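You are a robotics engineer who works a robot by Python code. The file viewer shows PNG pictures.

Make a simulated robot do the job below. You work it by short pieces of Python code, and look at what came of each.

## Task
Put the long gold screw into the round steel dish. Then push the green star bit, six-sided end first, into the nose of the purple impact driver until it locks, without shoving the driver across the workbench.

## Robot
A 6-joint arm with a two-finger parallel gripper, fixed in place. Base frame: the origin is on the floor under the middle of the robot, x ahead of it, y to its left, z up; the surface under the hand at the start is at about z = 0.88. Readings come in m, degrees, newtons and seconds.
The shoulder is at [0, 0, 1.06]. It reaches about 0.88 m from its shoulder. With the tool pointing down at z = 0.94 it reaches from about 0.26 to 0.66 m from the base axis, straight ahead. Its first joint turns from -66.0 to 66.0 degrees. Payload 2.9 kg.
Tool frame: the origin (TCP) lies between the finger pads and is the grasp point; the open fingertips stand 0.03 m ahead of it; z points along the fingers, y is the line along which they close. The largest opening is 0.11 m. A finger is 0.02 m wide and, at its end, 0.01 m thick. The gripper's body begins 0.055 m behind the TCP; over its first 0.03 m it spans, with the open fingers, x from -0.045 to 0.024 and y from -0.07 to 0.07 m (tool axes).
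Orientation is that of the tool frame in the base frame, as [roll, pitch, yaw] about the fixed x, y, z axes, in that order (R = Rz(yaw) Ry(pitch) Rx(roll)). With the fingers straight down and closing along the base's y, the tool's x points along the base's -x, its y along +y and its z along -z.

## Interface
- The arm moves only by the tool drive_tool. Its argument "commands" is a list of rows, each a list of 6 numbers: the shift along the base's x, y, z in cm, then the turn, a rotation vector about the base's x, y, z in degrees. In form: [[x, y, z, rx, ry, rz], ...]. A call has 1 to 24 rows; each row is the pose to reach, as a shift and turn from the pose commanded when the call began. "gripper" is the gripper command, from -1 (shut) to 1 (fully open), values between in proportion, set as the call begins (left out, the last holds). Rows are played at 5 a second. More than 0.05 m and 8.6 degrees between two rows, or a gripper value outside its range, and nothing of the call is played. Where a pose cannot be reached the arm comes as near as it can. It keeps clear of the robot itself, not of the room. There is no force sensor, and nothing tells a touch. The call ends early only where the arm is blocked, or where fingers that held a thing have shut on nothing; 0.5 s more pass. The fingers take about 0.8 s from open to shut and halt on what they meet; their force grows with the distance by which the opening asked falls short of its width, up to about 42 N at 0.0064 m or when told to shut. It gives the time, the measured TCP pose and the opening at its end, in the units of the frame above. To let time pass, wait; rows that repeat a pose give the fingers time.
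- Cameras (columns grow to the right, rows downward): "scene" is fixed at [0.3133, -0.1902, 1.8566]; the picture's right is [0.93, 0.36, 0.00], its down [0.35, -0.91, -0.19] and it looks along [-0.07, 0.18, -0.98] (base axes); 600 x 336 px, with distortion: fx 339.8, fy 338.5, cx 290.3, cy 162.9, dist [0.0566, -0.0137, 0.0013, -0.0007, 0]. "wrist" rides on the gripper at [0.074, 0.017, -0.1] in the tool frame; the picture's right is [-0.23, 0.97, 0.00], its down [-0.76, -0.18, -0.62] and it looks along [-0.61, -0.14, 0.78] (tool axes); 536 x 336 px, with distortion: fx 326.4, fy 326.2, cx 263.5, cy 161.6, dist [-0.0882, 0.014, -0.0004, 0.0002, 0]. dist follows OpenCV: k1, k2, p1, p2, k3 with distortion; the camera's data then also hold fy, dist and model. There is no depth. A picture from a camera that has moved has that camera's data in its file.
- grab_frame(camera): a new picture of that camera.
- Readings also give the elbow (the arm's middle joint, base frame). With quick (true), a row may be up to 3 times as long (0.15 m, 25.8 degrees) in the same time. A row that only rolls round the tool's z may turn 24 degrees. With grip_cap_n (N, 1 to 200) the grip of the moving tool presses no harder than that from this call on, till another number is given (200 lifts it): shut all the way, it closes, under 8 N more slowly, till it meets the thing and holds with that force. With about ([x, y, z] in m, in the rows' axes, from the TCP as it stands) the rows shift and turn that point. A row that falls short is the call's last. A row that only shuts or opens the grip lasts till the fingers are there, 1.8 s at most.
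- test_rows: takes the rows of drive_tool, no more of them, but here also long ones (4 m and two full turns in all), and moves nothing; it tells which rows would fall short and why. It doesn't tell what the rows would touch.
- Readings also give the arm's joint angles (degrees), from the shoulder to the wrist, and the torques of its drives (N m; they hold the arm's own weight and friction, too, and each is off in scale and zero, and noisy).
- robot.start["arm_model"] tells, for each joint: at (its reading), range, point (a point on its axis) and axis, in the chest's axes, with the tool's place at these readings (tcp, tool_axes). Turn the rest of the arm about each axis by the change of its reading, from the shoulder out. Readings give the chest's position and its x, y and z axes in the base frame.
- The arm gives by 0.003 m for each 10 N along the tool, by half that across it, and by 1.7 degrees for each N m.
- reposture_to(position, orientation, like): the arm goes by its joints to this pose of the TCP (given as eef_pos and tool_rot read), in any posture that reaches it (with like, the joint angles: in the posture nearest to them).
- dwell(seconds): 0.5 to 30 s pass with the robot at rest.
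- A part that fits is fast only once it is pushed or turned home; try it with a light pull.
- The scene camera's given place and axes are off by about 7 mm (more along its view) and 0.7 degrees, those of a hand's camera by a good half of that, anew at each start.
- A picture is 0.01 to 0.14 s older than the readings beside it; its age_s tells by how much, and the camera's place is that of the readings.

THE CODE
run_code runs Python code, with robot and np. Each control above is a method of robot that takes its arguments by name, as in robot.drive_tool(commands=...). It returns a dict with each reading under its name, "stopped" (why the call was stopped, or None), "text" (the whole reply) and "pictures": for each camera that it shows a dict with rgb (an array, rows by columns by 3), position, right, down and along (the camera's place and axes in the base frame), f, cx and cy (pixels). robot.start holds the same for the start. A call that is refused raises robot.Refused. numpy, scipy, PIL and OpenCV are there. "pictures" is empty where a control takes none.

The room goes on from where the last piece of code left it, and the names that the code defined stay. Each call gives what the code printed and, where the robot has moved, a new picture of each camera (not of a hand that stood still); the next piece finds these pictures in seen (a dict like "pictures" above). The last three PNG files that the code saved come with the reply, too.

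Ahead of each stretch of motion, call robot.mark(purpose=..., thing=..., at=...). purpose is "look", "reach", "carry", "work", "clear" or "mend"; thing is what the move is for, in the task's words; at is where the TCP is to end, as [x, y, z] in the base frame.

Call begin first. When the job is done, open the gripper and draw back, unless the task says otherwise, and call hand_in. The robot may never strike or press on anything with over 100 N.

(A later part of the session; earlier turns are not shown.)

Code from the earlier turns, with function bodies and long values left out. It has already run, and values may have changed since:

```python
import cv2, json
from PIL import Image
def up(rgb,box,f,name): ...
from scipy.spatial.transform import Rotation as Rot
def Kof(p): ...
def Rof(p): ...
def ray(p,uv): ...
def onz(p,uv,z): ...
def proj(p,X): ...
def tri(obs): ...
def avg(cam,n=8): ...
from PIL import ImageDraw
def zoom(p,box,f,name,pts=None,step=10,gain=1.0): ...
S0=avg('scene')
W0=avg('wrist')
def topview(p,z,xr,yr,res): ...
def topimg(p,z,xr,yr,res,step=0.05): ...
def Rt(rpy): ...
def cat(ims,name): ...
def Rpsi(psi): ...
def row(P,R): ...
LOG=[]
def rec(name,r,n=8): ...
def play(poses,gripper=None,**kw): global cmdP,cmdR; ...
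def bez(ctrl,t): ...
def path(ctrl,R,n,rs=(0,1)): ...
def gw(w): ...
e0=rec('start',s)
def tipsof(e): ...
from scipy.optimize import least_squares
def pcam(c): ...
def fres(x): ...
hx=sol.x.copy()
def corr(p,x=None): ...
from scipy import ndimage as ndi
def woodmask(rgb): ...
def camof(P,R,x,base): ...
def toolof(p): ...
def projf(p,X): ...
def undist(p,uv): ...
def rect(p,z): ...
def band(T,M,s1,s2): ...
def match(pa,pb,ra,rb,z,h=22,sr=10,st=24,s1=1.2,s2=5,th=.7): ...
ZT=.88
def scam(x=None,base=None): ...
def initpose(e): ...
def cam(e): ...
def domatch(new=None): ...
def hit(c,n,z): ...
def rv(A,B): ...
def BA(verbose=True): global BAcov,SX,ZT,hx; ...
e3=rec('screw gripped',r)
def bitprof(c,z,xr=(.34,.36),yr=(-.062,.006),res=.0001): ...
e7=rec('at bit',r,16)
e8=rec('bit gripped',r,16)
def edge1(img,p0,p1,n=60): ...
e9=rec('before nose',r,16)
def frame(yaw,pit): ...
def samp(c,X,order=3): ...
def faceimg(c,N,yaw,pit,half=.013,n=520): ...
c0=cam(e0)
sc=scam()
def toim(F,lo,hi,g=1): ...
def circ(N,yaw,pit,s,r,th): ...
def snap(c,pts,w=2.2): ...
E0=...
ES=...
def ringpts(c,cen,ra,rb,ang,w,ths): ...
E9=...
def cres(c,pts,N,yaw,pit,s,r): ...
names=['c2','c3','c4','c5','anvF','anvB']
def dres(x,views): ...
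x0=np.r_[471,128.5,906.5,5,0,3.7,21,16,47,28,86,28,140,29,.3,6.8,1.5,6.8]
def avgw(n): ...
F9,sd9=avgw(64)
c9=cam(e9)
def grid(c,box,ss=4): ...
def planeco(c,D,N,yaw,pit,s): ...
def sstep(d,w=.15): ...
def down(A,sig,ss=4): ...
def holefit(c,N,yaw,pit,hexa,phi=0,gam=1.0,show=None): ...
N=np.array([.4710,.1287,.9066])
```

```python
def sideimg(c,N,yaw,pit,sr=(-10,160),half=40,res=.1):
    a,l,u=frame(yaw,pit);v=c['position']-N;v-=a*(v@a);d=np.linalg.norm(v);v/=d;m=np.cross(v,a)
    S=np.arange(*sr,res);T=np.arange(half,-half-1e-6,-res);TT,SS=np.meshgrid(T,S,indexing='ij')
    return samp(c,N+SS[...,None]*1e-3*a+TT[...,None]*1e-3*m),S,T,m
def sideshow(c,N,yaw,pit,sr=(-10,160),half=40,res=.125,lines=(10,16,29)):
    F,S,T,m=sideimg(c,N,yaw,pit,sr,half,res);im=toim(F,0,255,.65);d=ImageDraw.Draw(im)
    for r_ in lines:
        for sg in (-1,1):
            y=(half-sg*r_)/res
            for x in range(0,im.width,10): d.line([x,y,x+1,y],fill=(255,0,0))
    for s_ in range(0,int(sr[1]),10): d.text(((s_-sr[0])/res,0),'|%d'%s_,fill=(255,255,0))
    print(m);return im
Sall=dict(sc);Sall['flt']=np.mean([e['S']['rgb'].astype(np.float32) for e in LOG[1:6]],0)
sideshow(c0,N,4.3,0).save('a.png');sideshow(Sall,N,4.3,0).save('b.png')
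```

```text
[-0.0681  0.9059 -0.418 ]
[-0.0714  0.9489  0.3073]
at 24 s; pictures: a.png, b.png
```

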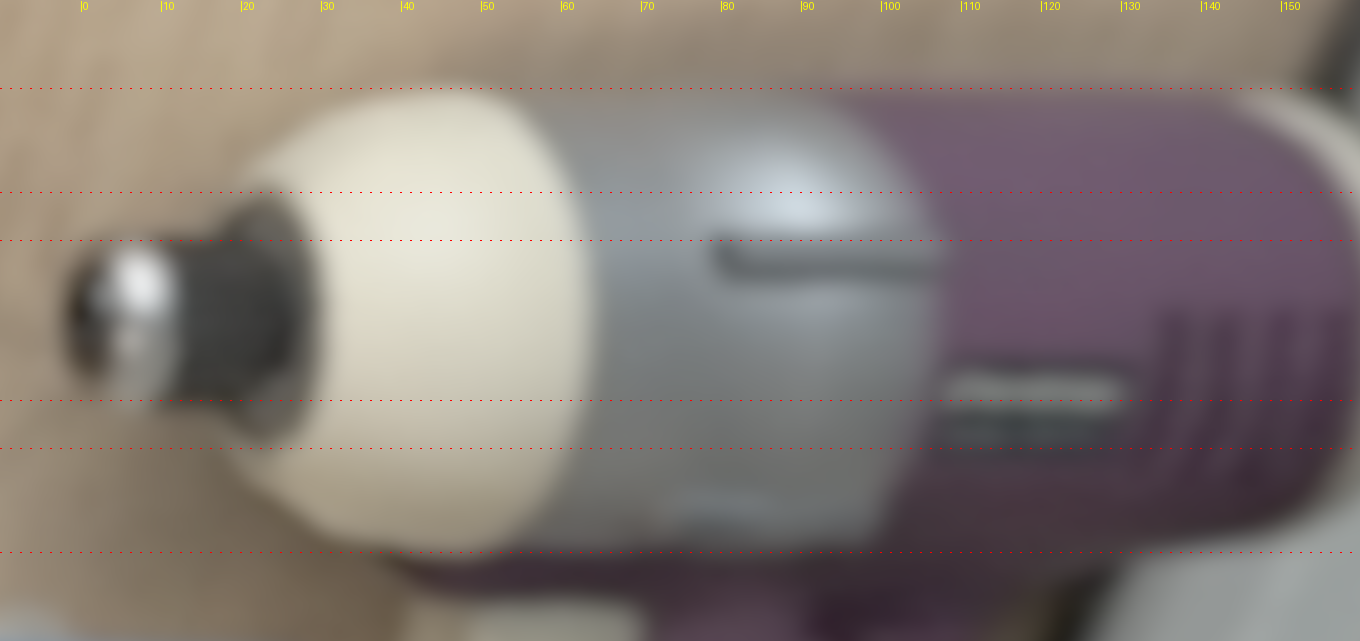

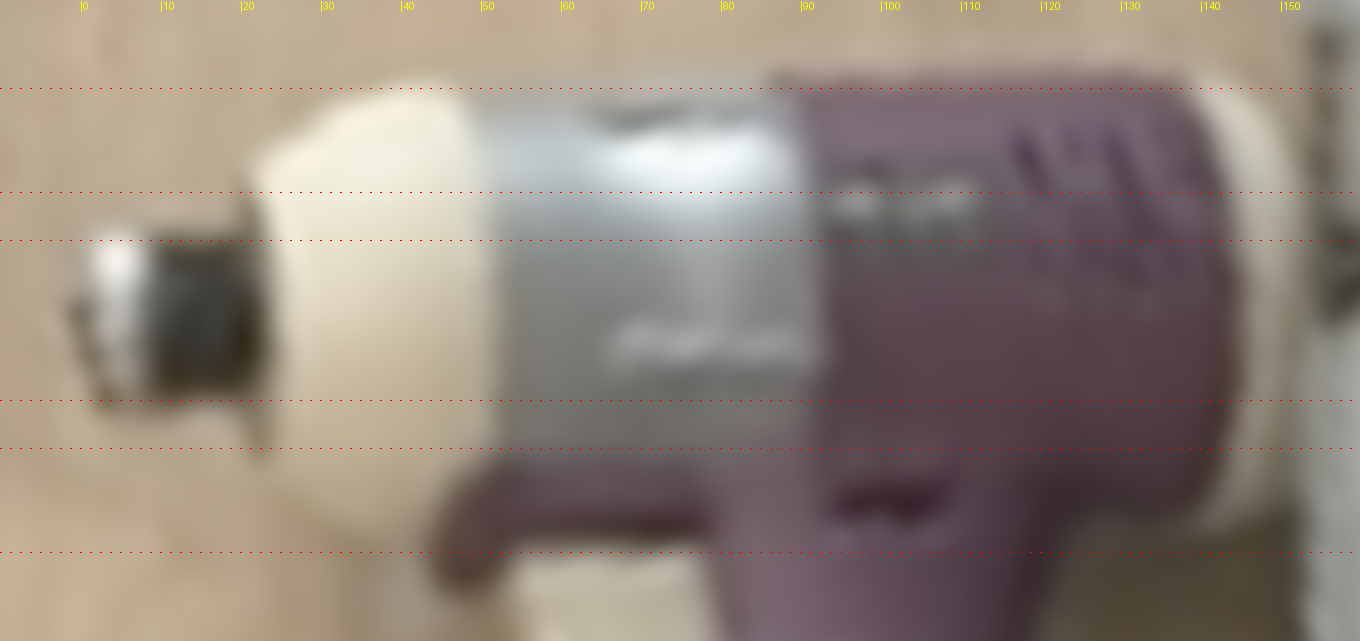

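```python
robot.mark(purpose='look',thing='nose of the purple impact driver',at=[.445,.098,.988])
r=play(path([[.415,.092,.975],[.445,.098,.988]],Rpsi(5),6))
e10=rec('above nose',r,48)
initpose(e10);domatch([9,10]);BA()
c10=cam(e10);c9=cam(e9);u=proj(c10,N)[0].astype(int)
zoom(e10['W'],(u[0]-45,u[1]-25,u[0]+85,u[1]+105),8,'a.png',gain=1.8)
sideshow(c10,N,5,0).save('b.png')
```

```text
clock: 25.5
eef_pos: [0.4461, 0.0981, 0.9903]
tool_rot: [-179.9, 0.0, -174.8]
gripper_width: 0.0026
joint angles: [-12.5, 28.1, 0.0, 102.3, 0.2, 49.7, 7.2]
joint torques: [-1.18, -11.35, -0.22, -4.71, 0.01, 0.05, -0.04]
elbow: [0.1946, 0.0436, 1.3712]
joints allow a turn about the tool's z of: [160.0, -180.0]
chest position: [-0.001, 0.0003, 1.0597]
chest axes: [[1.0, 0.0, 0.0], [0.0, 1.0, 0.0], [0.0, 0.0, 1.0]]
stopped None cmd [0.445 0.098 0.988]
hx [ 2.0886 -0.8748  1.3823 -0.1181  0.2473  0.1193  0.831  -0.0243] 
sd [0.2585 0.1449 0.4293 0.0296 0.0318 0.058  0.1475 0.0103] 
SX [ 7.2341  3.0697 -9.2283 -0.1704  0.434   0.1676] ZT 0.8795978341064343 0.403122403213326
{(-1, 0): (174, 0.71), (-1, 1): (10, 0.47), (1, 2): (14, 0.23), (-1, 2): (4, 0.71), (-1, 3): (4, 0.36), (1, 3): (13, 0.33), (2, 3): (21, 0.32), (-1, 6): (14, 0.55), (0, 6): (35, 0.63), (-1, 7): (11, 0.83), (0, 7): (21, 0.41), (6, 7): (51, 0.33), (-1, 8): (15, 0.9), (0, 8): (29, 0.51), (6, 8): (56, 0.41), (7, 8): (58, 0.18), (-1, 9): (56, 0.71), (0, 9): (125, 0.46), (6, 9): (58, 0.52), (7, 9): (39, 0.5), (8, 9): (48, 0.53), (-1, 10): (50, 0.6), (0, 10): (115, 0.44), (6, 10): (48, 0.41), (7, 10): (35, 0.52), (8, 10): (41, 0.48), (9, 10): (113, 0.4)}
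start [0.3648 0.2552 1.1475] -cmd [ 0.3817 -0.0463  0.5679] [0.0467 0.0538 0.0389]
over screw [ 0.2278 -0.1904  0.9902] -cmd [0.8231 0.5825 0.1751] [ 0.0514  0.066  -0.017 ]
near screw [ 0.2278 -0.192   0.9245] -cmd [ 0.5957  0.4699 -0.4833] [ 0.1218  0.0907 -0.0166]
screw gripped [ 0.2279 -0.1923  0.9103] -cmd [ 0.3639  0.4715 -0.4581] [0.0999 0.0493 0.0109]
over dish [ 0.5194 -0.2345  0.9696] -cmd [ 0.3779 -0.4748 -0.3609] [ 0.075  -0.      0.0349]
screw released [ 0.5192 -0.2342  0.9307] -cmd [-0.2931  0.32   -0.3396] [0.1072 0.0286 0.0593]
over bit [ 0.3507 -0.043   0.9541] -cmd [ 0.2678 -0.0087 -0.902 ] [-0.0371 -0.007  -0.0432]
at bit [ 0.3497 -0.0411  0.9104] -cmd [-0.2048 -0.0502 -0.526 ] [-0.0515 -0.0429 -0.1468]
bit gripped [ 0.3497 -0.041   0.9103] -cmd [-0.2415 -0.0055 -0.5968] [-0.0453 -0.0467 -0.1404]
before nose [0.3983 0.0876 0.9498] -cmd [ 0.2619 -0.3867 -0.22  ] [-0.1171  0.0506  0.1566]
above nose [0.4452 0.0983 0.9885] -cmd [0.2454 0.3447 0.5147] [-0.1105  0.0701  0.2216]
[-0.087   0.9944  0.0602]
at 26 s; pictures: scene, wrist, a.png, b.png
```

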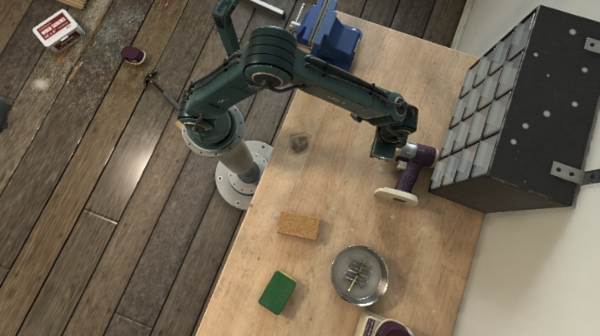

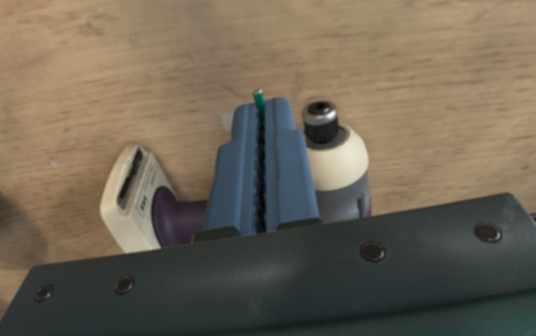

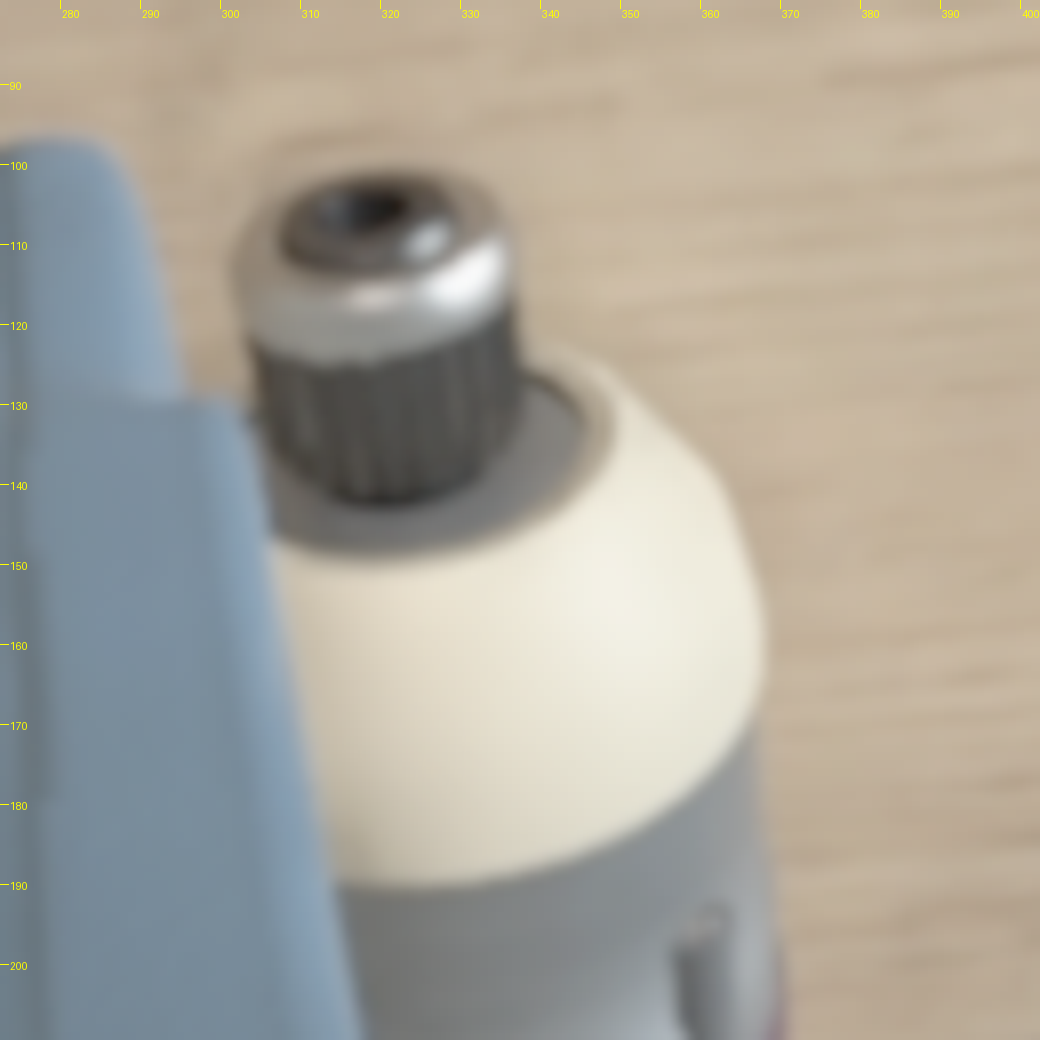

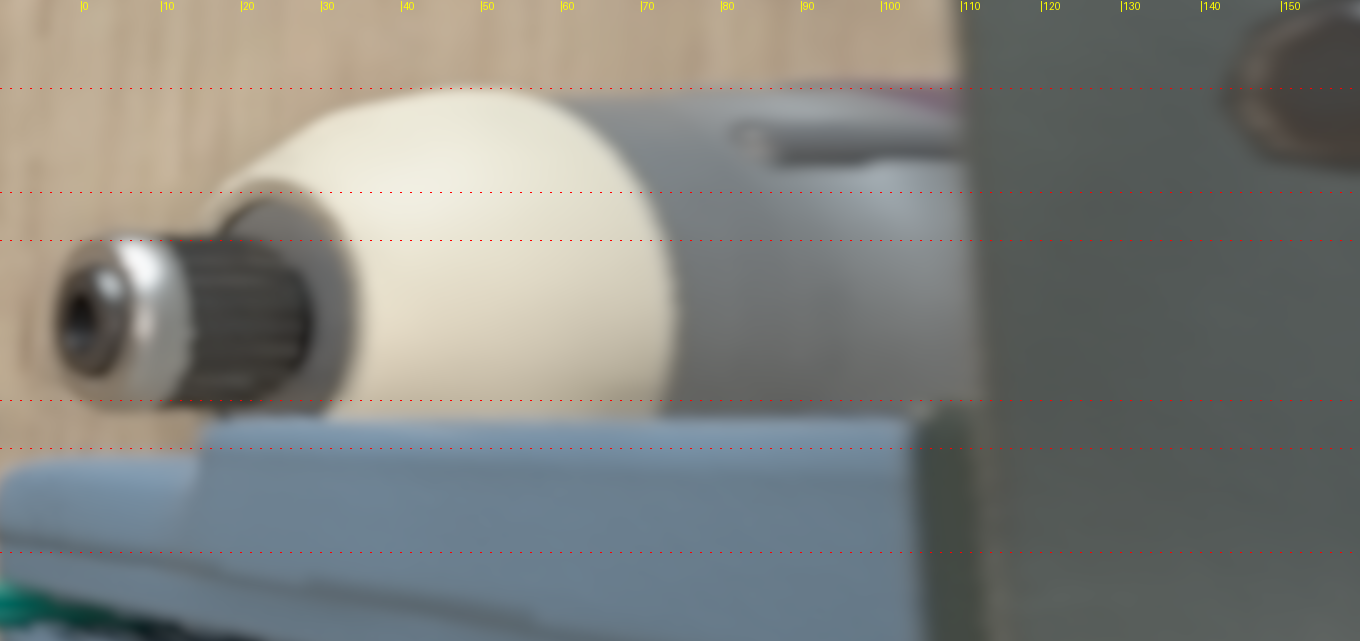

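```python
c0=cam(e0);sc=scam()
def jointfit(cs,N,yaw,pit,gam,show=None):
    a,l_,u_=frame(yaw,pit);data=[]
    for c in cs:
        u0=projf(c,N)[0].round().astype(int);box=(u0[0]-20,u0[1]-16,u0[0]+21,u0[1]+17);D=grid(c,box);I=c['flt'][box[1]:box[3],box[0]:box[2]]@np.array([.299,.587,.114])
        L,U=planeco(c,D,N,yaw,pit,.7);Ld,Ud=down(L,.3),down(U,.3)
        M=(np.hypot(Ld,Ud)<8.8)&~(np.hypot(Ld-5,Ud-5.5)<4.6);data.append((c,D,I,M))
    def model(p,k):
        c,D,I,M=data[k];Np=N+p[:3]*1e-3;rh,rf,sb,rb,sig=p[3:8];q=p[8+14*k:22+14*k]
        l,u=planeco(c,D,Np,yaw,pit,0);lb,ub=planeco(c,D,Np,yaw,pit,sb)
        d=np.min([np.hypot(l+(lb-l)*t,u+(ub-u)*t)-(rf+(rb-rf)*min(1,2*t)) for t in (0,.25,.5,.75,1)],0)
        ins=q[0]+q[1]*l+q[2]*u+q[3]*l*l+q[4]*l*u;face=q[5]+q[6]*l+q[7]*u;out=q[8]+q[9]*lb+q[10]*ub+q[11]*ub*ub+q[12]*lb*ub+q[13]*np.clip(np.hypot(lb,ub)-9,0,None)
        A=ins+(face-ins)*sstep(np.hypot(l,u)-rh,.2);A=A+(out-A)*sstep(d,.2)
        return down(np.clip(A,.01,None)**gam,abs(sig))**(1/gam)
    p0=np.r_[0,0,0,3.9,6.3,1.5,7,.9,[6,-1.5,0,.1,0,29,0,0,80,0,0,0,0,0]*len(cs)]
    f=lambda p:np.concatenate([((np.sqrt(model(p,k)+5)-np.sqrt(data[k][2]+5))*10)[data[k][3]] for k in range(len(cs))]+[[(p[4]-6.3)/.3]])
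    so=least_squares(lambda p:f(p-10),p0+10,diff_step=1e-3,loss='soft_l1');p=so.x-10
    if show: cat([toim(np.repeat(a[...,None],3,2),0,120,.7).resize((41*9,33*9),Image.BICUBIC) for k in range(len(cs)) for a in (data[k][2],model(p,k))],show)
    print(gam,N+p[:3]*1e-3,p[3:8],np.sqrt(np.mean(so.fun**2)),np.sqrt(np.diag(np.linalg.pinv(so.jac.T@so.jac)))[:3]);return N+p[:3]*1e-3
Na=jointfit([c9,c10],N,5,0,1);Nb=jointfit([c9,c10],N,5,0,2.2,'a.png')
E10={'c2':snap(c10,[(309,148.6),(319,150.2),(330,149),(341,144.5),(348,138),(349.6,132.5)]),
     'c3':snap(c10,[(317,190),(327,190.2),(340,188),(352,183),(361,176.3),(365.5,170)]),
     'c1':snap(c10,[(305,122),(310,124.5),(318,125),(327,123.2),(333,119.8),(335.3,117.3)],1.6),
     'cb':snap(c10,[(310,138.5),(315,142),(321,143.2),(328,142),(334,138),(337.5,132.5)],1.6)}
names=['c2','c3','c4','c5','c1','cb']
def dres2(x,views):
    N_=x[:3]*1e-3;o=[];sr={n:x[5+2*i:7+2*i] for i,n in enumerate(names)};sr['crR']=sr['c3']
    for c,E,sg in views:
        for n,pts in E.items():
            if n in sr: o.append(cres(c,pts,N_,x[3],x[4],*sr[n])/sg/(2 if n=='c4' else 1))
    o.append((x[:3]-(Na+Nb)*500)/.15);return np.concatenate(o)
x0=np.r_[Nb*1e3,5,0,21,16,47,28,86,28,140,29,7,10.5,21,10]
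for views in ([(c0,E0,.3),(sc,ES,.4),(c10,E10,.25)],[(c0,E0,.3),(c10,E10,.25)],[(c10,E10,.25)]):
    so=least_squares(dres2,x0,args=(views,),loss='soft_l1');sd=np.sqrt(np.diag(np.linalg.pinv(so.jac.T@so.jac)));print(so.x,'\n',sd,np.std(so.fun))
```

```text
1 [0.4714 0.1286 0.9065] [3.79   6.7742 2.1061 7.3167 1.0967] 1.801729174519894 [0.0783 0.0242 0.0957]
2.2 [0.4709 0.1285 0.9068] [4.2453 7.0526 2.3893 7.5603 1.0357] 1.6339313058816642 [0.049  0.0201 0.0674]
[471.1473 128.6525 907.074    4.1835  -0.7197  20.3805  18.5288  44.3705  29.9116  83.3429  31.8763 135.4344  31.6528   6.2975  10.8369  21.9037   9.4608] 
 [0.1499 0.0957 0.3079 0.2256 0.5068 0.2894 0.2074 0.2801 0.2411 1.2684 1.5977 0.5958 1.0346 0.5327 0.5925 0.3045 0.2393] 1.3797241723207252
[471.1525 128.6403 907.3513   4.4235  -2.5325  19.9046  18.782   43.8887  30.5582  82.4109  33.9799 144.5689  25.2132   5.6346  11.2056  21.9024   9.529 ] 
 [0.1498 0.0914 0.3305 0.2131 0.5711 0.3166 0.2305 0.2874 0.2575 2.317  2.6506 2.083  1.4004 0.5887 0.602  0.3196 0.2303] 1.3721231654032588
code27:35: RuntimeWarning: invalid value encountered in sqrt
  so=least_squares(dres2,x0,args=(views,),loss='soft_l1');sd=np.sqrt(np.diag(np.linalg.pinv(so.jac.T@so.jac)));print(so.x,'\n',sd,np.std(so.fun))
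[471.1556 128.5221 906.6333   6.0506   1.2897  21.4723  17.7504  46.6041  27.5329  84.9624  26.3622 140.6092  29.1474   6.8042  10.798   22.2406   9.1442] 
 [0.1496 0.0863 0.1499 0.3558 2.079  0.407  0.4109 0.4158 0.8839 0.        nan 0.     0.     0.5087 0.4352 0.2802 0.2028] 1.2902993562837195
at 26 s; pictures: a.png
```

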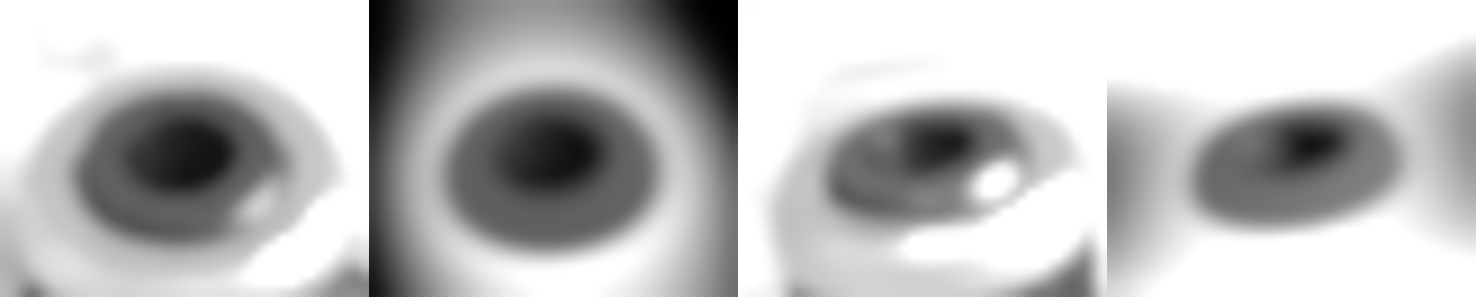

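```python
def toolview(e,z=.0274,xr=(-.002,.02),yr=(-.016,.016),res=.00007):
    xs=np.arange(xr[1],xr[0],-res);ys=np.arange(yr[0],yr[1],res);X,Y=np.meshgrid(xs,ys,indexing='ij')
    P=np.stack([X,Y,X*0+z],-1);c=camof(np.zeros(3),np.eye(3),hx,e['W']);return samp(c,P),xs,ys
ims=[]
for e in (e3,e7,e8,e9,e10):
    F,xs,ys=toolview(e,yr=(-.006,.006),res=.00004);im=toim(F,0,220,.65);d=ImageDraw.Draw(im)
    for y in range(0,im.height,8): d.point([im.width/2,y],fill=(255,0,0))
    for x in range(0,im.width,8): d.point([x,(.02-.0155)/.00004],fill=(255,0,0))
    ims.append(im)
    for xx in (.0135,.0125,.0115):
        a=F[np.argmin(abs(xs-xx)),:,0 if e is not e3 else 2];g=np.gradient(a);m=abs(ys)<.0035;print(e['name'],xx,ys[m][g[m].argmin()].round(5),ys[m][g[m].argmax()].round(5),end=' | ')
    print()
cat(ims,'a.png')
ims=[]
for e in (e8,e9,e10):
    B=np.array([e['eP']+e['eR']@[x,0,.0274] for x in (.0155,-.0415)]);u=proj(sc,B);m=u.mean(0).astype(int)
    ims.append(zoom(e['S'],(m[0]-20,m[1]-20,m[0]+20,m[1]+20),12,None,u,gain=1.5))
cat(ims,'b.png')
```

```text
screw gripped 0.0135 0.001 0.0 | screw gripped 0.0125 0.00096 -8e-05 | screw gripped 0.0115 0.001 -8e-05 | 
at bit 0.0135 -0.0028 0.00136 | at bit 0.0125 -0.00272 0.00132 | at bit 0.0115 -0.00272 0.00136 | 
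bit gripped 0.0135 -0.00208 0.00184 | bit gripped 0.0125 -0.00188 0.00196 | bit gripped 0.0115 -0.00204 0.00204 | 
before nose 0.0135 -0.00196 0.00204 | before nose 0.0125 -0.00196 0.002 | before nose 0.0115 -0.00196 0.00192 | 
above nose 0.0135 -0.00196 0.00204 | above nose 0.0125 -0.00196 0.002 | above nose 0.0115 -0.00196 0.00192 |
at 26 s; pictures: a.png, b.png
```

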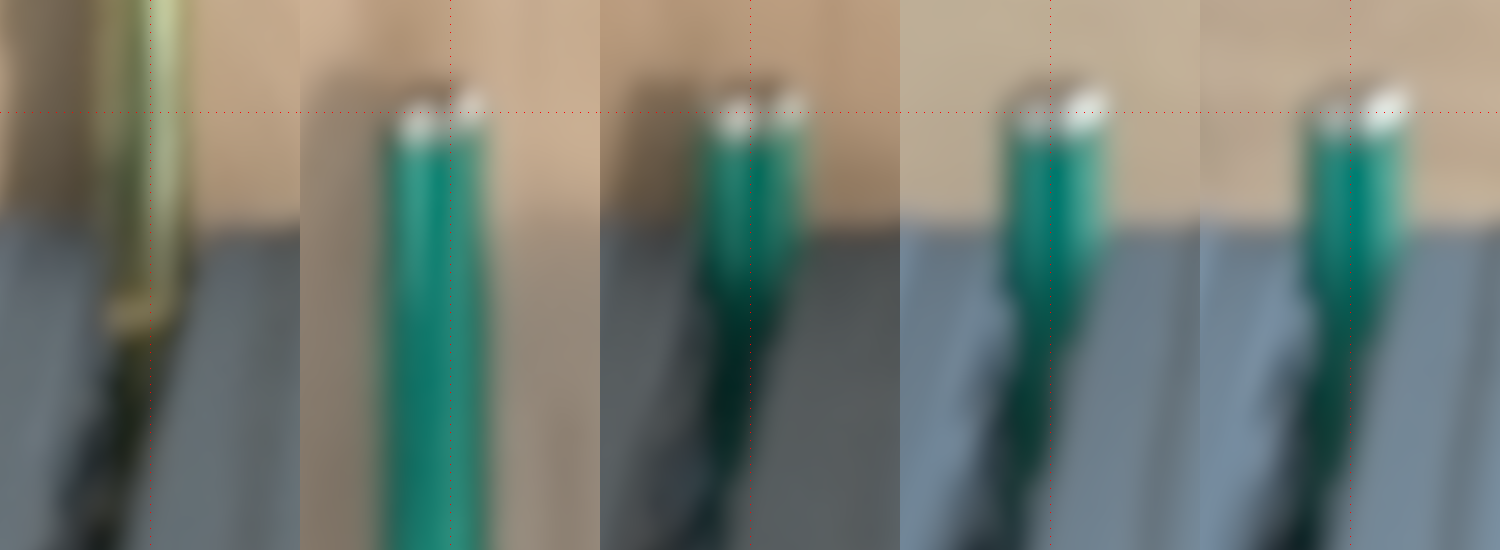

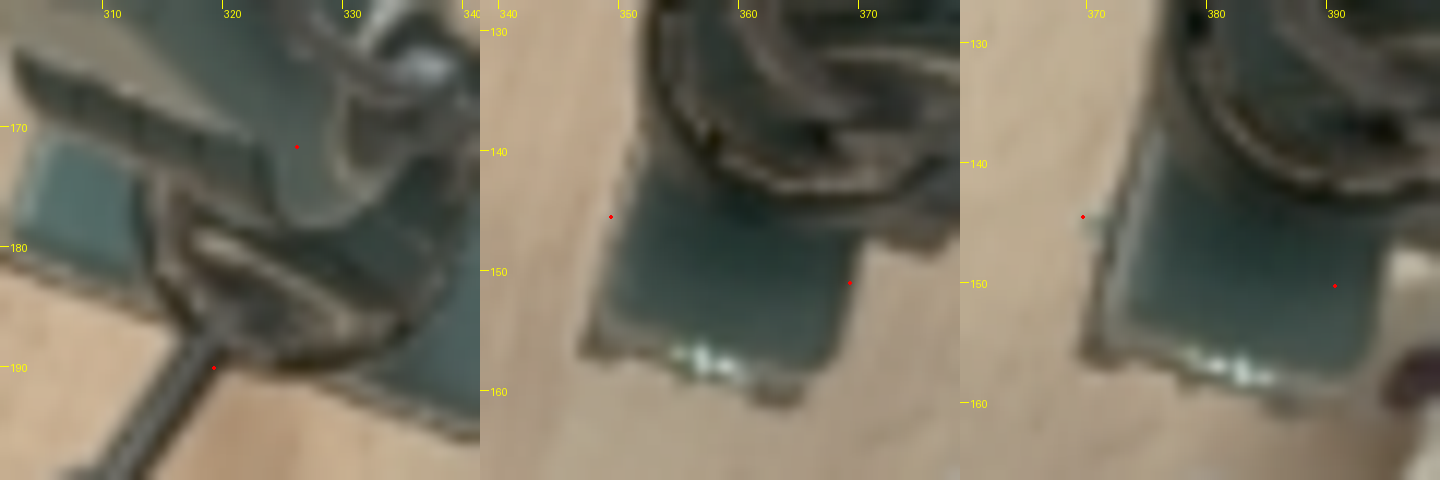

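```python
N=np.array([.47115,.12857,.90675]);YAW,PIT=4.8,.3
ax,lx,ux=frame(YAW,PIT)
Bt=e8['eR'].T@(np.array([.3497,.0005,ZT+.0033])-e8['eP']);Bt[1]=0;print(Bt)
Rin=np.array([-ax,lx,-ux]).T
dP=np.array([.25,.35,-.3])*1e-3;dR=Rot.from_rotvec([-.11,.06,.2],degrees=True).as_matrix()
def goal(s): return N+s*1e-3*ax-Rin@Bt-dP,dR.T@Rin
G,RG=goal(-4);print(G)
robot.mark(purpose='carry',thing='green star bit',at=[float(v) for v in G])
ps=path([[.420,.112,.98],G-ax*.022+[0,0,.004],G-ax*.012,G],RG,11)
print(np.array([(p+R@Bt-N)*1e3 for p,R in ps]).round(1))
r=play(ps)
e11=rec('at mouth',r,16)
def locate(e,refs=(9,10)):
    initpose(e)
    for it in range(2):
        c=cam(e);rc=rect(c,ZT);ms=[]
        for i in refs:
            ci=cam(LOG[i]);m=match(ci,c,rect(ci,ZT),rc,ZT,st=16)
            if m is not None: ms.append((hit(ci,m[0],ZT),m[1],m[2]))
        A,b,L=[np.concatenate([m[k] for m in ms]) for k in range(3)]
        def un(x): return e['eP']+x[:3]*1e-3,Rot.from_rotvec(x[3:],degrees=True).as_matrix()@e['eR']
        def f(x):
            P,R=un(x);return np.r_[np.einsum('nij,nj->ni',L,A-hit(camof(P,R,hx,{}),b,ZT)).ravel(),rv(R,e['R'])/.15]
        so=least_squares(f,np.zeros(6),loss='soft_l1');e['eP'],e['eR']=un(so.x)
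    d=(e['eP']+e['eR']@Bt-N)*1e3
    print(e['name'],len(A),'bit end s,l,u',np.array([d@ax,d@lx,d@ux]).round(2),'rot err',rv(e['eR'],Rin).round(2),'-cmd',((e['eP']-e['cP'])*1e3).round(2))
    return np.array([d@ax,d@lx,d@ux])
d11=locate(e11)
```

```text
[-0.0415  0.      0.0274]
[0.4254 0.1244 0.9342]
[[ 13.9 -26.2  53.4]
 [ 10.1 -24.1  51.7]
 [  4.5 -20.9  48. ]
 [ -1.8 -17.1  42. ]
 [ -7.9 -13.1  34. ]
 [-12.9  -9.3  24.6]
 [-15.9  -5.8  14.8]
 [-15.5  -3.    5.9]
 [-10.4  -1.4   1.1]
 [ -5.8  -0.9   0.3]
 [ -4.2  -0.8   0.3]]
clock: 28.0
eef_pos: [0.4254, 0.1244, 0.9342]
tool_rot: [-180.0, 0.5, -175.3]
gripper_width: 0.0026
joint angles: [-16.4, 31.8, 0.0, 108.2, 0.2, 39.5, 11.6]
joint torques: [0.54, -11.45, -0.11, -3.92, -0.01, 0.1, -0.11]
elbow: [0.212, 0.0638, 1.3563]
joints allow a turn about the tool's z of: [160.0, -180.0]
chest position: [-0.001, 0.0003, 1.0597]
chest axes: [[1.0, 0.0, 0.0], [0.0, 1.0, 0.0], [0.0, 0.0, 1.0]]
stopped None cmd [0.4254 0.1244 0.9342]
at mouth 440 bit end s,l,u [-4.1  -0.11  0.58] rot err [-0.03 -0.14 -0.08] -cmd [0.09 0.3  0.18]
at 28 s; pictures: scene, wrist
```

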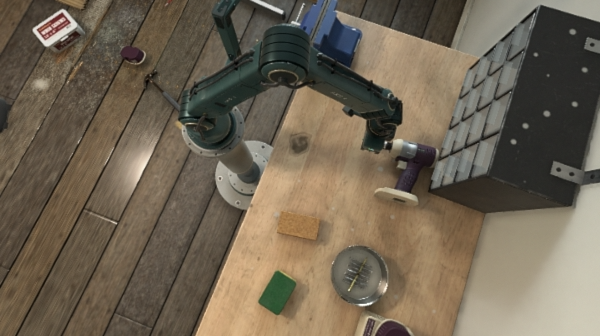

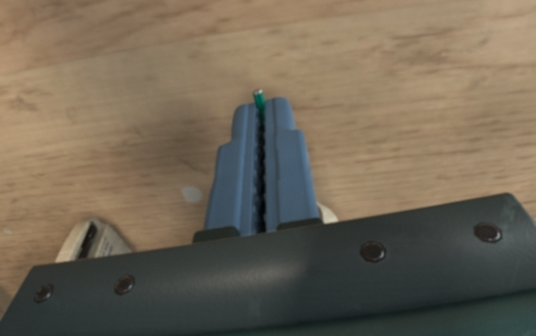

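```python
def track(Sa,Sb,box):
    x0,y0,x1,y1=box;A=Sa['rgb'].astype(np.float32).mean(2);B=Sb['rgb'].astype(np.float32).mean(2)
    A=cv2.GaussianBlur(A,(0,0),.8);B=cv2.GaussianBlur(B,(0,0),.8)
    V,U=np.mgrid[y0:y1,x0:x1];a=A[y0:y1,x0:x1].ravel()
    c=cv2.matchTemplate(B[y0-8:y1+8,x0-8:x1+8],A[y0:y1,x0:x1],cv2.TM_CCOEFF_NORMED);i,j=np.unravel_index(c.argmax(),c.shape)
    so=least_squares(lambda p:ndi.map_coordinates(B.astype(float),[V.ravel()+p[1],U.ravel()+p[0]],order=3)*p[2]+p[3]-a,[j-8,i-8,1,0],loss='soft_l1',f_scale=3)
    m=np.array([(x0+x1)/2,(y0+y1)/2]);d=(onz(sc,m+so.x[:2],.92)-onz(sc,m,.92))*1e3;return np.array([d@ax,d@lx]).round(2)
def drv(e): print('driver shift s,l: head',track(e11['S'],e['S'],(397,136,428,166)),'foot',track(e11['S'],e['S'],(372,180,420,208)))
def tipshift(e,ref=None):
    ref=ref or e11;A=ref['W']['flt'];B=e['W']['flt'];V,U=np.mgrid[86:98,250:267]
    so=least_squares(lambda p:np.concatenate([ndi.map_coordinates(B[70:115,235:285,k].astype(float),[V.ravel()-70+p[1],U.ravel()-235+p[0]],order=3)*p[2]+p[3]-A[V,U,k].ravel() for k in range(3)]),[0,0,1,0]);print('tip px shift',so.x[:2].round(2))
dP=dP+(d11[1]*lx+d11[2]*ux+(d11[0]+4)*ax)*1e-3
robot.mark(purpose='work',thing='green star bit',at=[float(v) for v in goal(25)[0]])
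r=play([goal(s_) for s_ in (-3,-1.8,-.6,.6,1.8,2.8,3.5)])
e12=rec('in 3.5',r,16);d12=locate(e12,(9,10,11));drv(e12);tipshift(e12)
cat([zoom(e['S'],(360,120,445,215),8,None,gain=1.4) for e in (e11,e12)],'a.png')
```

```text
clock: 29.8
eef_pos: [0.4323, 0.1253, 0.9348]
tool_rot: [-180.0, 0.5, -175.3]
gripper_width: 0.0026
joint angles: [-16.2, 32.8, 0.0, 106.5, 0.2, 40.3, 11.4]
joint torques: [-0.66, -11.42, -0.56, -4.18, 0.0, 0.16, -0.09]
elbow: [0.2144, 0.06, 1.3521]
joints allow a turn about the tool's z of: [160.0, -180.0]
chest position: [-0.001, 0.0003, 1.0597]
chest axes: [[1.0, 0.0, 0.0], [0.0, 1.0, 0.0], [0.0, 0.0, 1.0]]
stopped None cmd [0.433  0.1251 0.9336]
in 3.5 687 bit end s,l,u [ 4.01 -0.08  0.28] rot err [-0.04 -0.15 -0.09] -cmd [0.6  0.27 0.46]
driver shift s,l: head [0.05 0.  ] foot [ 0.03 -0.04]
tip px shift [ 0.03 -0.03]
at 30 s; pictures: scene, wrist, a.png
```

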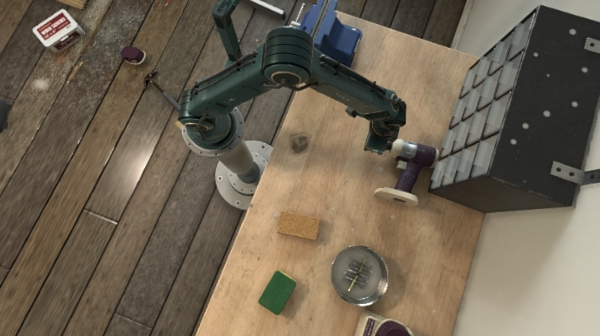

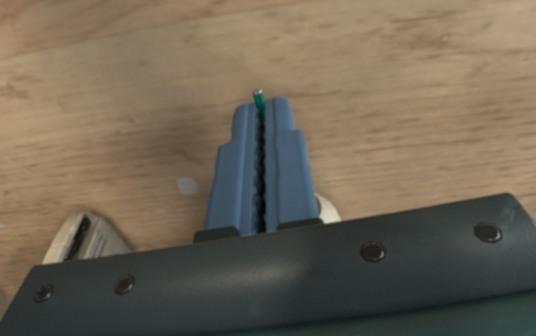

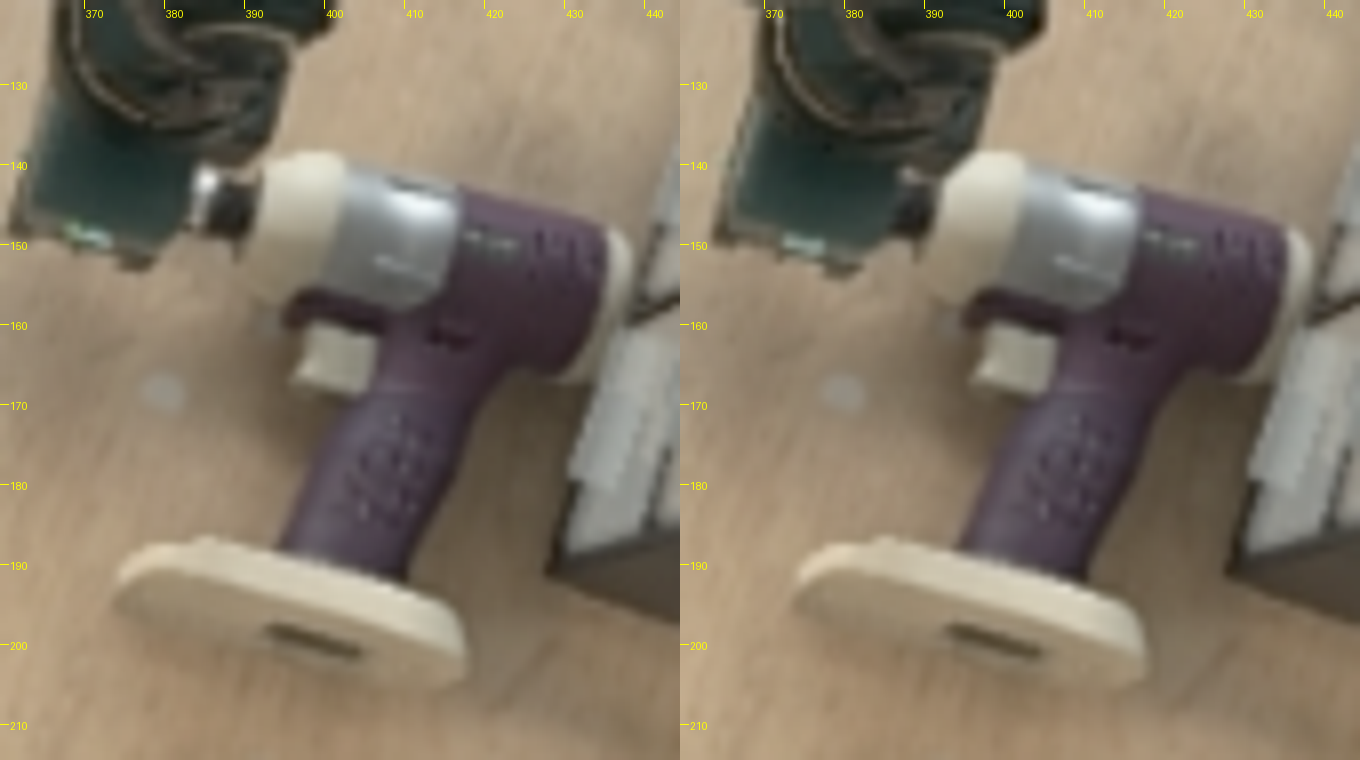

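```python
dP=dP+(.5*ax+.2*ux)*1e-3
r=play([goal(s_) for s_ in (5,6.5,8,9.5,11,12.5,14)])
e13=rec('in 14',r,16);d13=locate(e13,(9,10,11));drv(e13);tipshift(e13)
cat([zoom(e['S'],(360,120,445,215),8,None,gain=1.4) for e in (e11,e13)],'a.png')
```

```text
clock: 31.6
eef_pos: [0.4427, 0.1254, 0.9348]
tool_rot: [179.9, 0.5, -175.3]
gripper_width: 0.0026
joint angles: [-16.0, 33.8, 0.0, 104.4, 0.2, 41.4, 11.1]
joint torques: [-0.78, -11.74, -0.48, -4.28, 0.03, 0.12, -0.05]
elbow: [0.22, 0.0624, 1.3477]
joints allow a turn about the tool's z of: [160.0, -180.0]
chest position: [-0.001, 0.0003, 1.0597]
chest axes: [[1.0, 0.0, 0.0], [0.0, 1.0, 0.0], [0.0, 0.0, 1.0]]
stopped None cmd [0.4429 0.126  0.9335]
in 14 607 bit end s,l,u [13.48 -0.24  0.23] rot err [-0.02 -0.12 -0.08] -cmd [0.09 0.06 0.63]
driver shift s,l: head [ 0.37 -0.06] foot [ 0.04 -0.12]
tip px shift [-0.02  0.01]
at 32 s; pictures: scene, wrist, a.png
```

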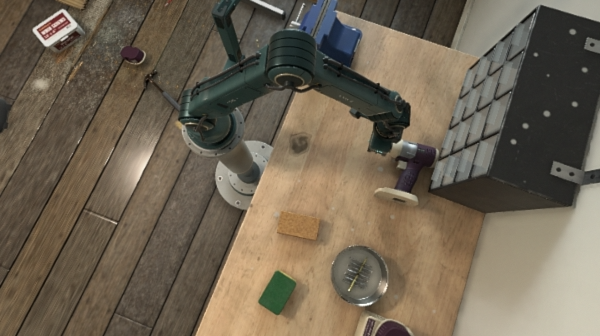

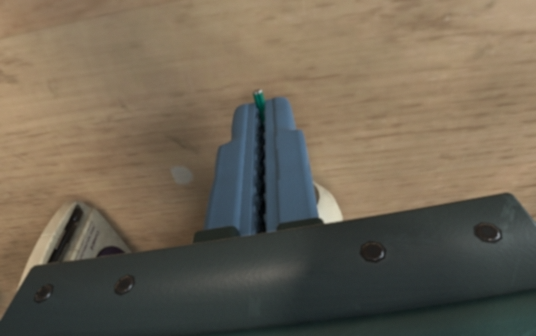

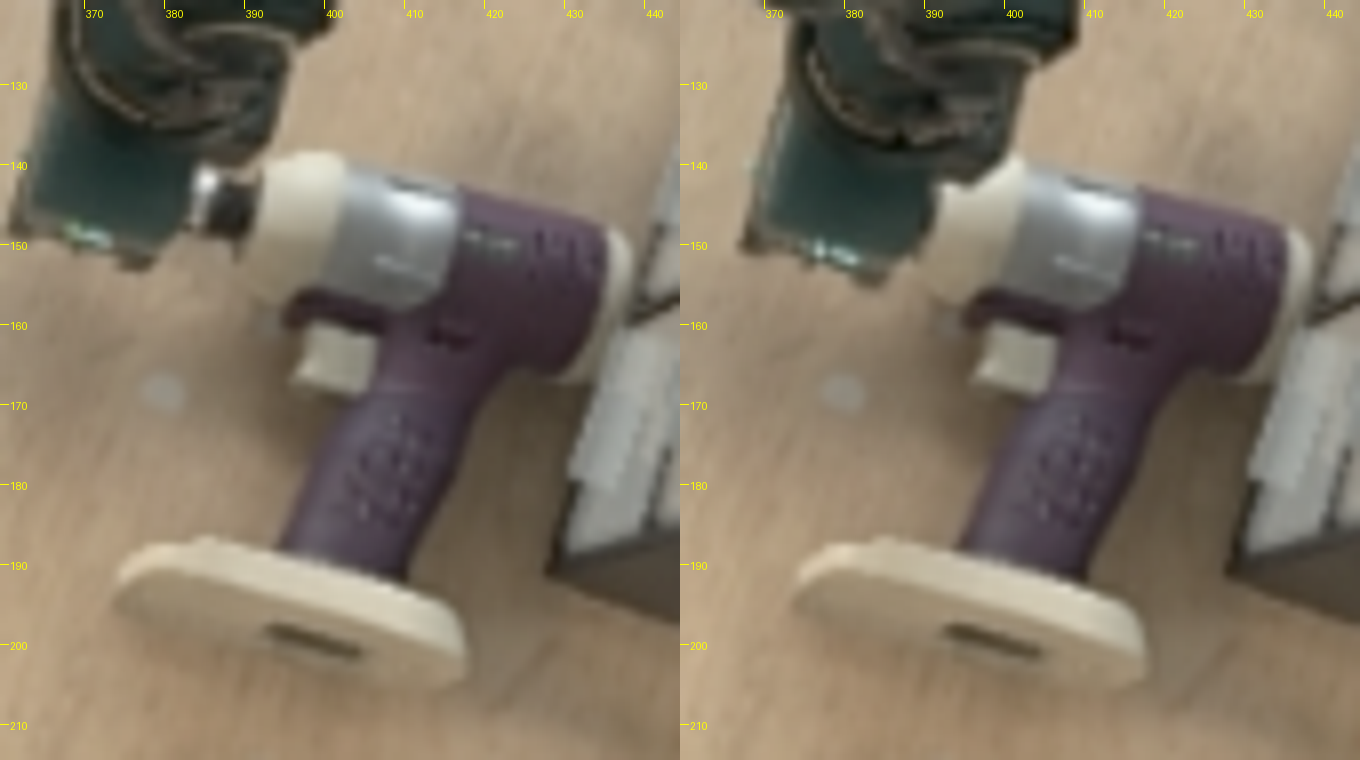

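```python
def drv(e):
    a=track(e11['S'],e['S'],(414,141,436,166));b=track(e11['S'],e['S'],(393,157,420,185));c=track(e11['S'],e['S'],(372,180,420,208))
    print(e['name'],'driver shift s,l: rear',a,'trigger',b,'foot',c);return a
drv(e12);a=drv(e13)
if a[0]<.6:
    r=play([goal(s_) for s_ in (15.2,16.5,17.8,19)])
    e14=rec('in 19',r,16);d14=locate(e14,(9,10,11));drv(e14);tipshift(e14)
    cat([zoom(e['S'],(360,120,445,215),8,None,gain=1.4) for e in (e11,e14)],'a.png')
```

```text
in 3.5 driver shift s,l: rear [-0.01 -0.01] trigger [0.04 0.03] foot [ 0.03 -0.04]
in 14 driver shift s,l: rear [-0.02 -0.08] trigger [0.11 0.  ] foot [ 0.04 -0.12]
clock: 32.5
eef_pos: [0.4486, 0.127, 0.9341]
tool_rot: [179.9, 0.5, -175.2]
gripper_width: 0.0026
joint angles: [-15.8, 34.4, 0.0, 103.3, 0.2, 41.9, 10.9]
joint torques: [0.04, -11.78, -0.21, -4.3, 0.23, 0.02, -0.06]
elbow: [0.2221, 0.0614, 1.349]
joints allow a turn about the tool's z of: [160.0, -180.0]
chest position: [-0.001, 0.0003, 1.0597]
chest axes: [[1.0, 0.0, 0.0], [0.0, 1.0, 0.0], [0.0, 0.0, 1.0]]
stopped None cmd [0.4479 0.1264 0.9335]
in 19 580 bit end s,l,u [18.24 -0.32  0.34] rot err [-0.01 -0.11 -0.02] -cmd [-0.13 -0.1   0.74]
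in 19 driver shift s,l: rear [-0.01 -0.12] trigger [-0.01  0.04] foot [ 0.01 -0.2 ]
tip px shift [-0.05  0.04]
at 33 s; pictures: scene, wrist, a.png
```

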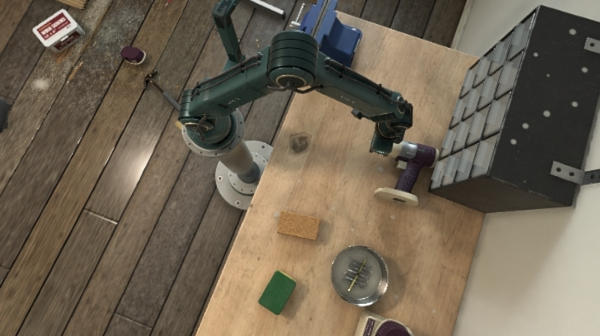

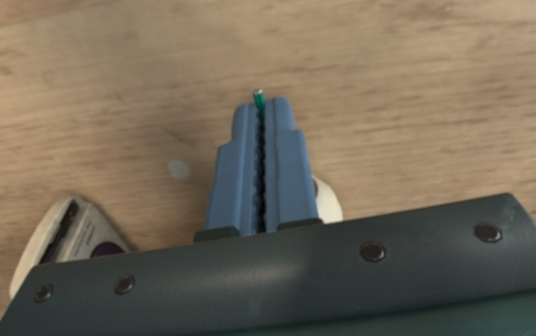

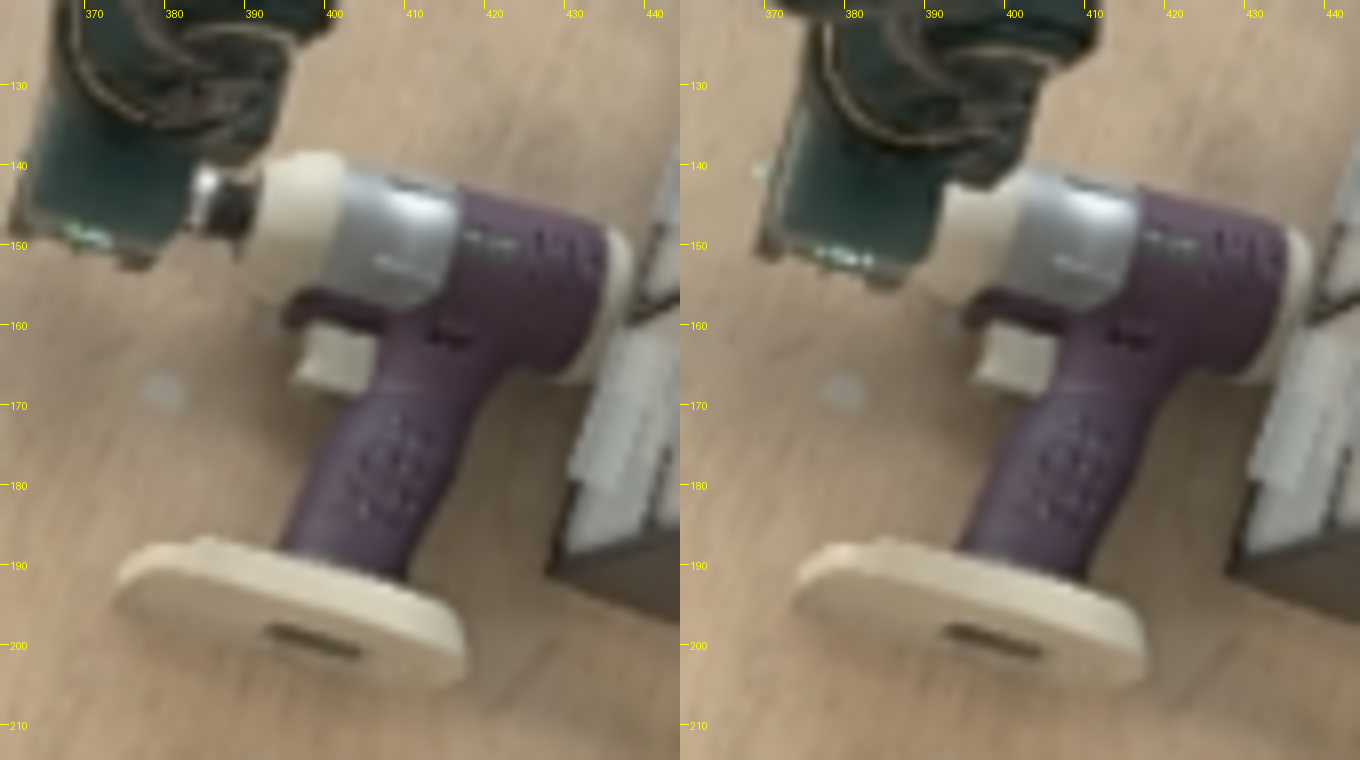

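```python
dP=dP+(-.15*lx+.1*ux)*1e-3
r=play([goal(s_) for s_ in (20.1,21.3,22.4,23.5)])
e15=rec('in 23.5',r,16);d15=locate(e15,(9,10,11));drv(e15);tipshift(e15)
cat([zoom(e['S'],(360,120,445,215),8,None,gain=1.4) for e in (e11,e15)],'a.png')
```

```text
clock: 33.4
eef_pos: [0.4513, 0.1269, 0.9343]
tool_rot: [-180.0, 0.4, -175.3]
gripper_width: 0.0026
joint angles: [-15.8, 34.8, 0.0, 102.5, 0.2, 42.4, 11.0]
joint torques: [0.75, -10.85, -0.38, -5.1, 0.15, -0.65, -0.07]
elbow: [0.2222, 0.0639, 1.3431]
joints allow a turn about the tool's z of: [160.0, -180.0]
chest position: [-0.0011, 0.0003, 1.0597]
chest axes: [[1.0, 0.0, 0.0001], [0.0, 1.0, 0.0], [-0.0001, 0.0, 1.0]]
stopped None cmd [0.4524 0.1269 0.9334]
in 23.5 553 bit end s,l,u [21.22  0.31  0.24] rot err [-0.07 -0.04 -0.11] -cmd [-1.67  0.36  0.78]
in 23.5 driver shift s,l: rear [ 0.8  -0.47] trigger [ 0.52 -0.12] foot [ 0.15 -0.25]
tip px shift [-0.04  0.06]
at 33 s; pictures: scene, wrist, a.png
```

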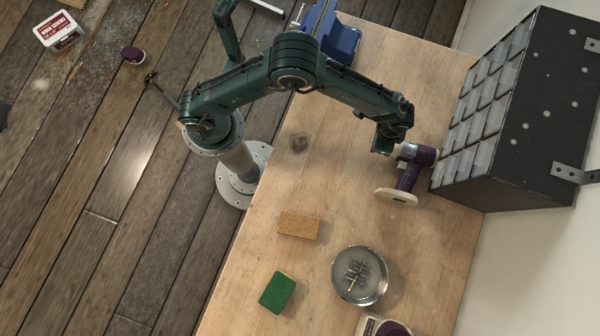

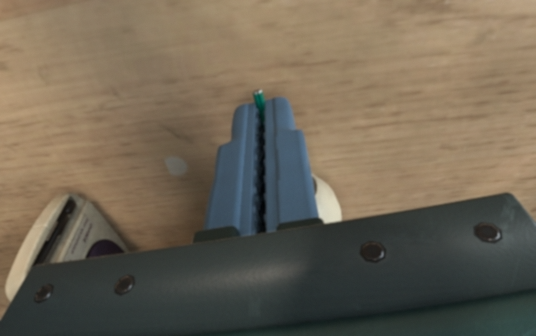

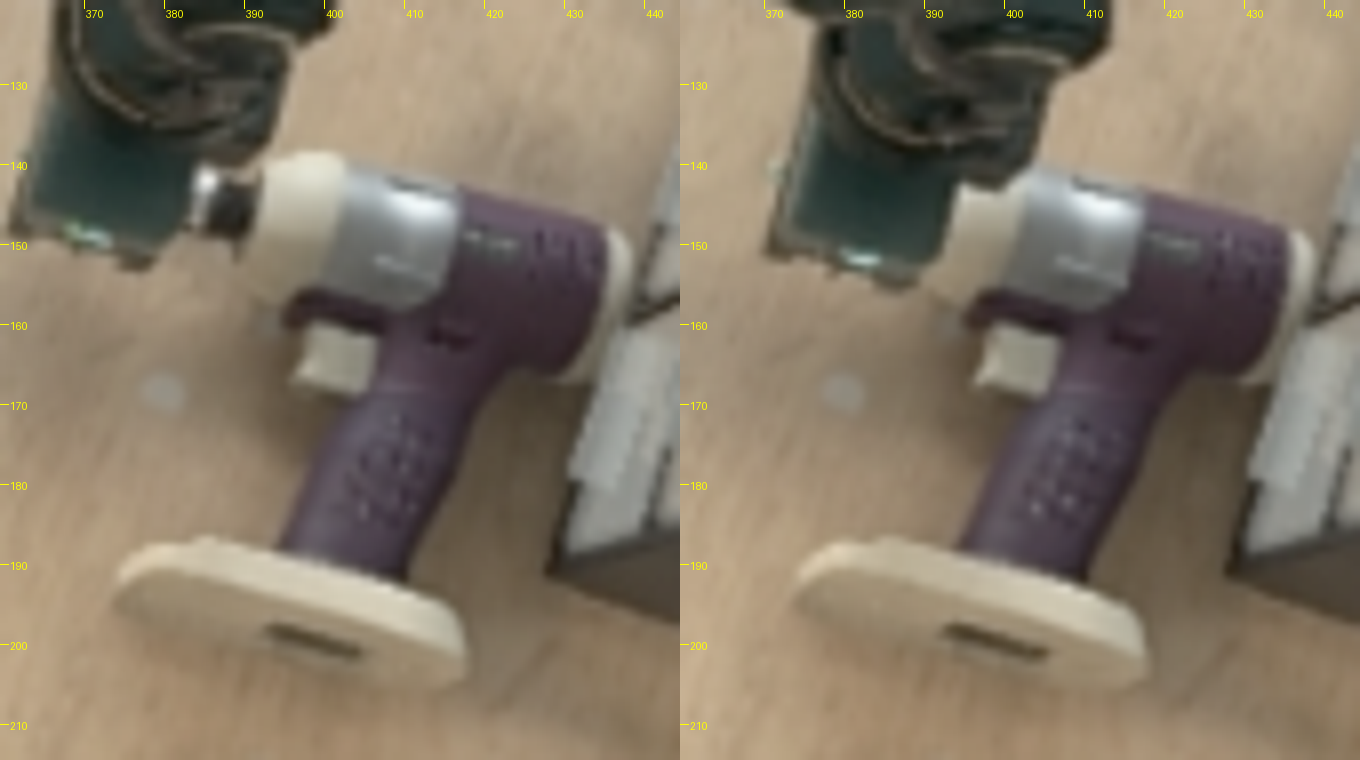

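```python
r=play([goal(s_) for s_ in (24.3,25)])
e16=rec('in 25',r,16);d16=locate(e16,(9,10,11));a=drv(e16);tipshift(e16);print('depth',d16[0]-a[0])
cat([zoom(e['W'],(295,160,355,230),8,None,gain=1.2) for e in (e14,e15,e16)],'a.png')
```

```text
clock: 34.0
eef_pos: [0.4533, 0.1276, 0.9337]
tool_rot: [179.9, 0.4, -175.2]
gripper_width: 0.0026
joint angles: [-15.8, 35.0, 0.0, 102.1, 0.1, 42.5, 10.9]
joint torques: [0.63, -11.07, -0.05, -5.28, 0.27, -0.56, -0.13]
elbow: [0.2264, 0.0622, 1.3462]
joints allow a turn about the tool's z of: [160.0, -180.0]
chest position: [-0.0011, 0.0003, 1.0597]
chest axes: [[1.0, 0.0, 0.0001], [0.0, 1.0, 0.0], [-0.0001, 0.0, 1.0]]
stopped None cmd [0.4539 0.1271 0.9335]
in 25 538 bit end s,l,u [23.24  0.46  0.27] rot err [ 0.04 -0.08 -0.01] -cmd [-1.17  0.42  0.78]
in 25 driver shift s,l: rear [ 2.79 -0.98] trigger [ 2.23 -0.59] foot [ 0.21 -0.76]
tip px shift [-0.08  0.08]
depth 20.446067687098804
at 34 s; pictures: scene, wrist, a.png
```

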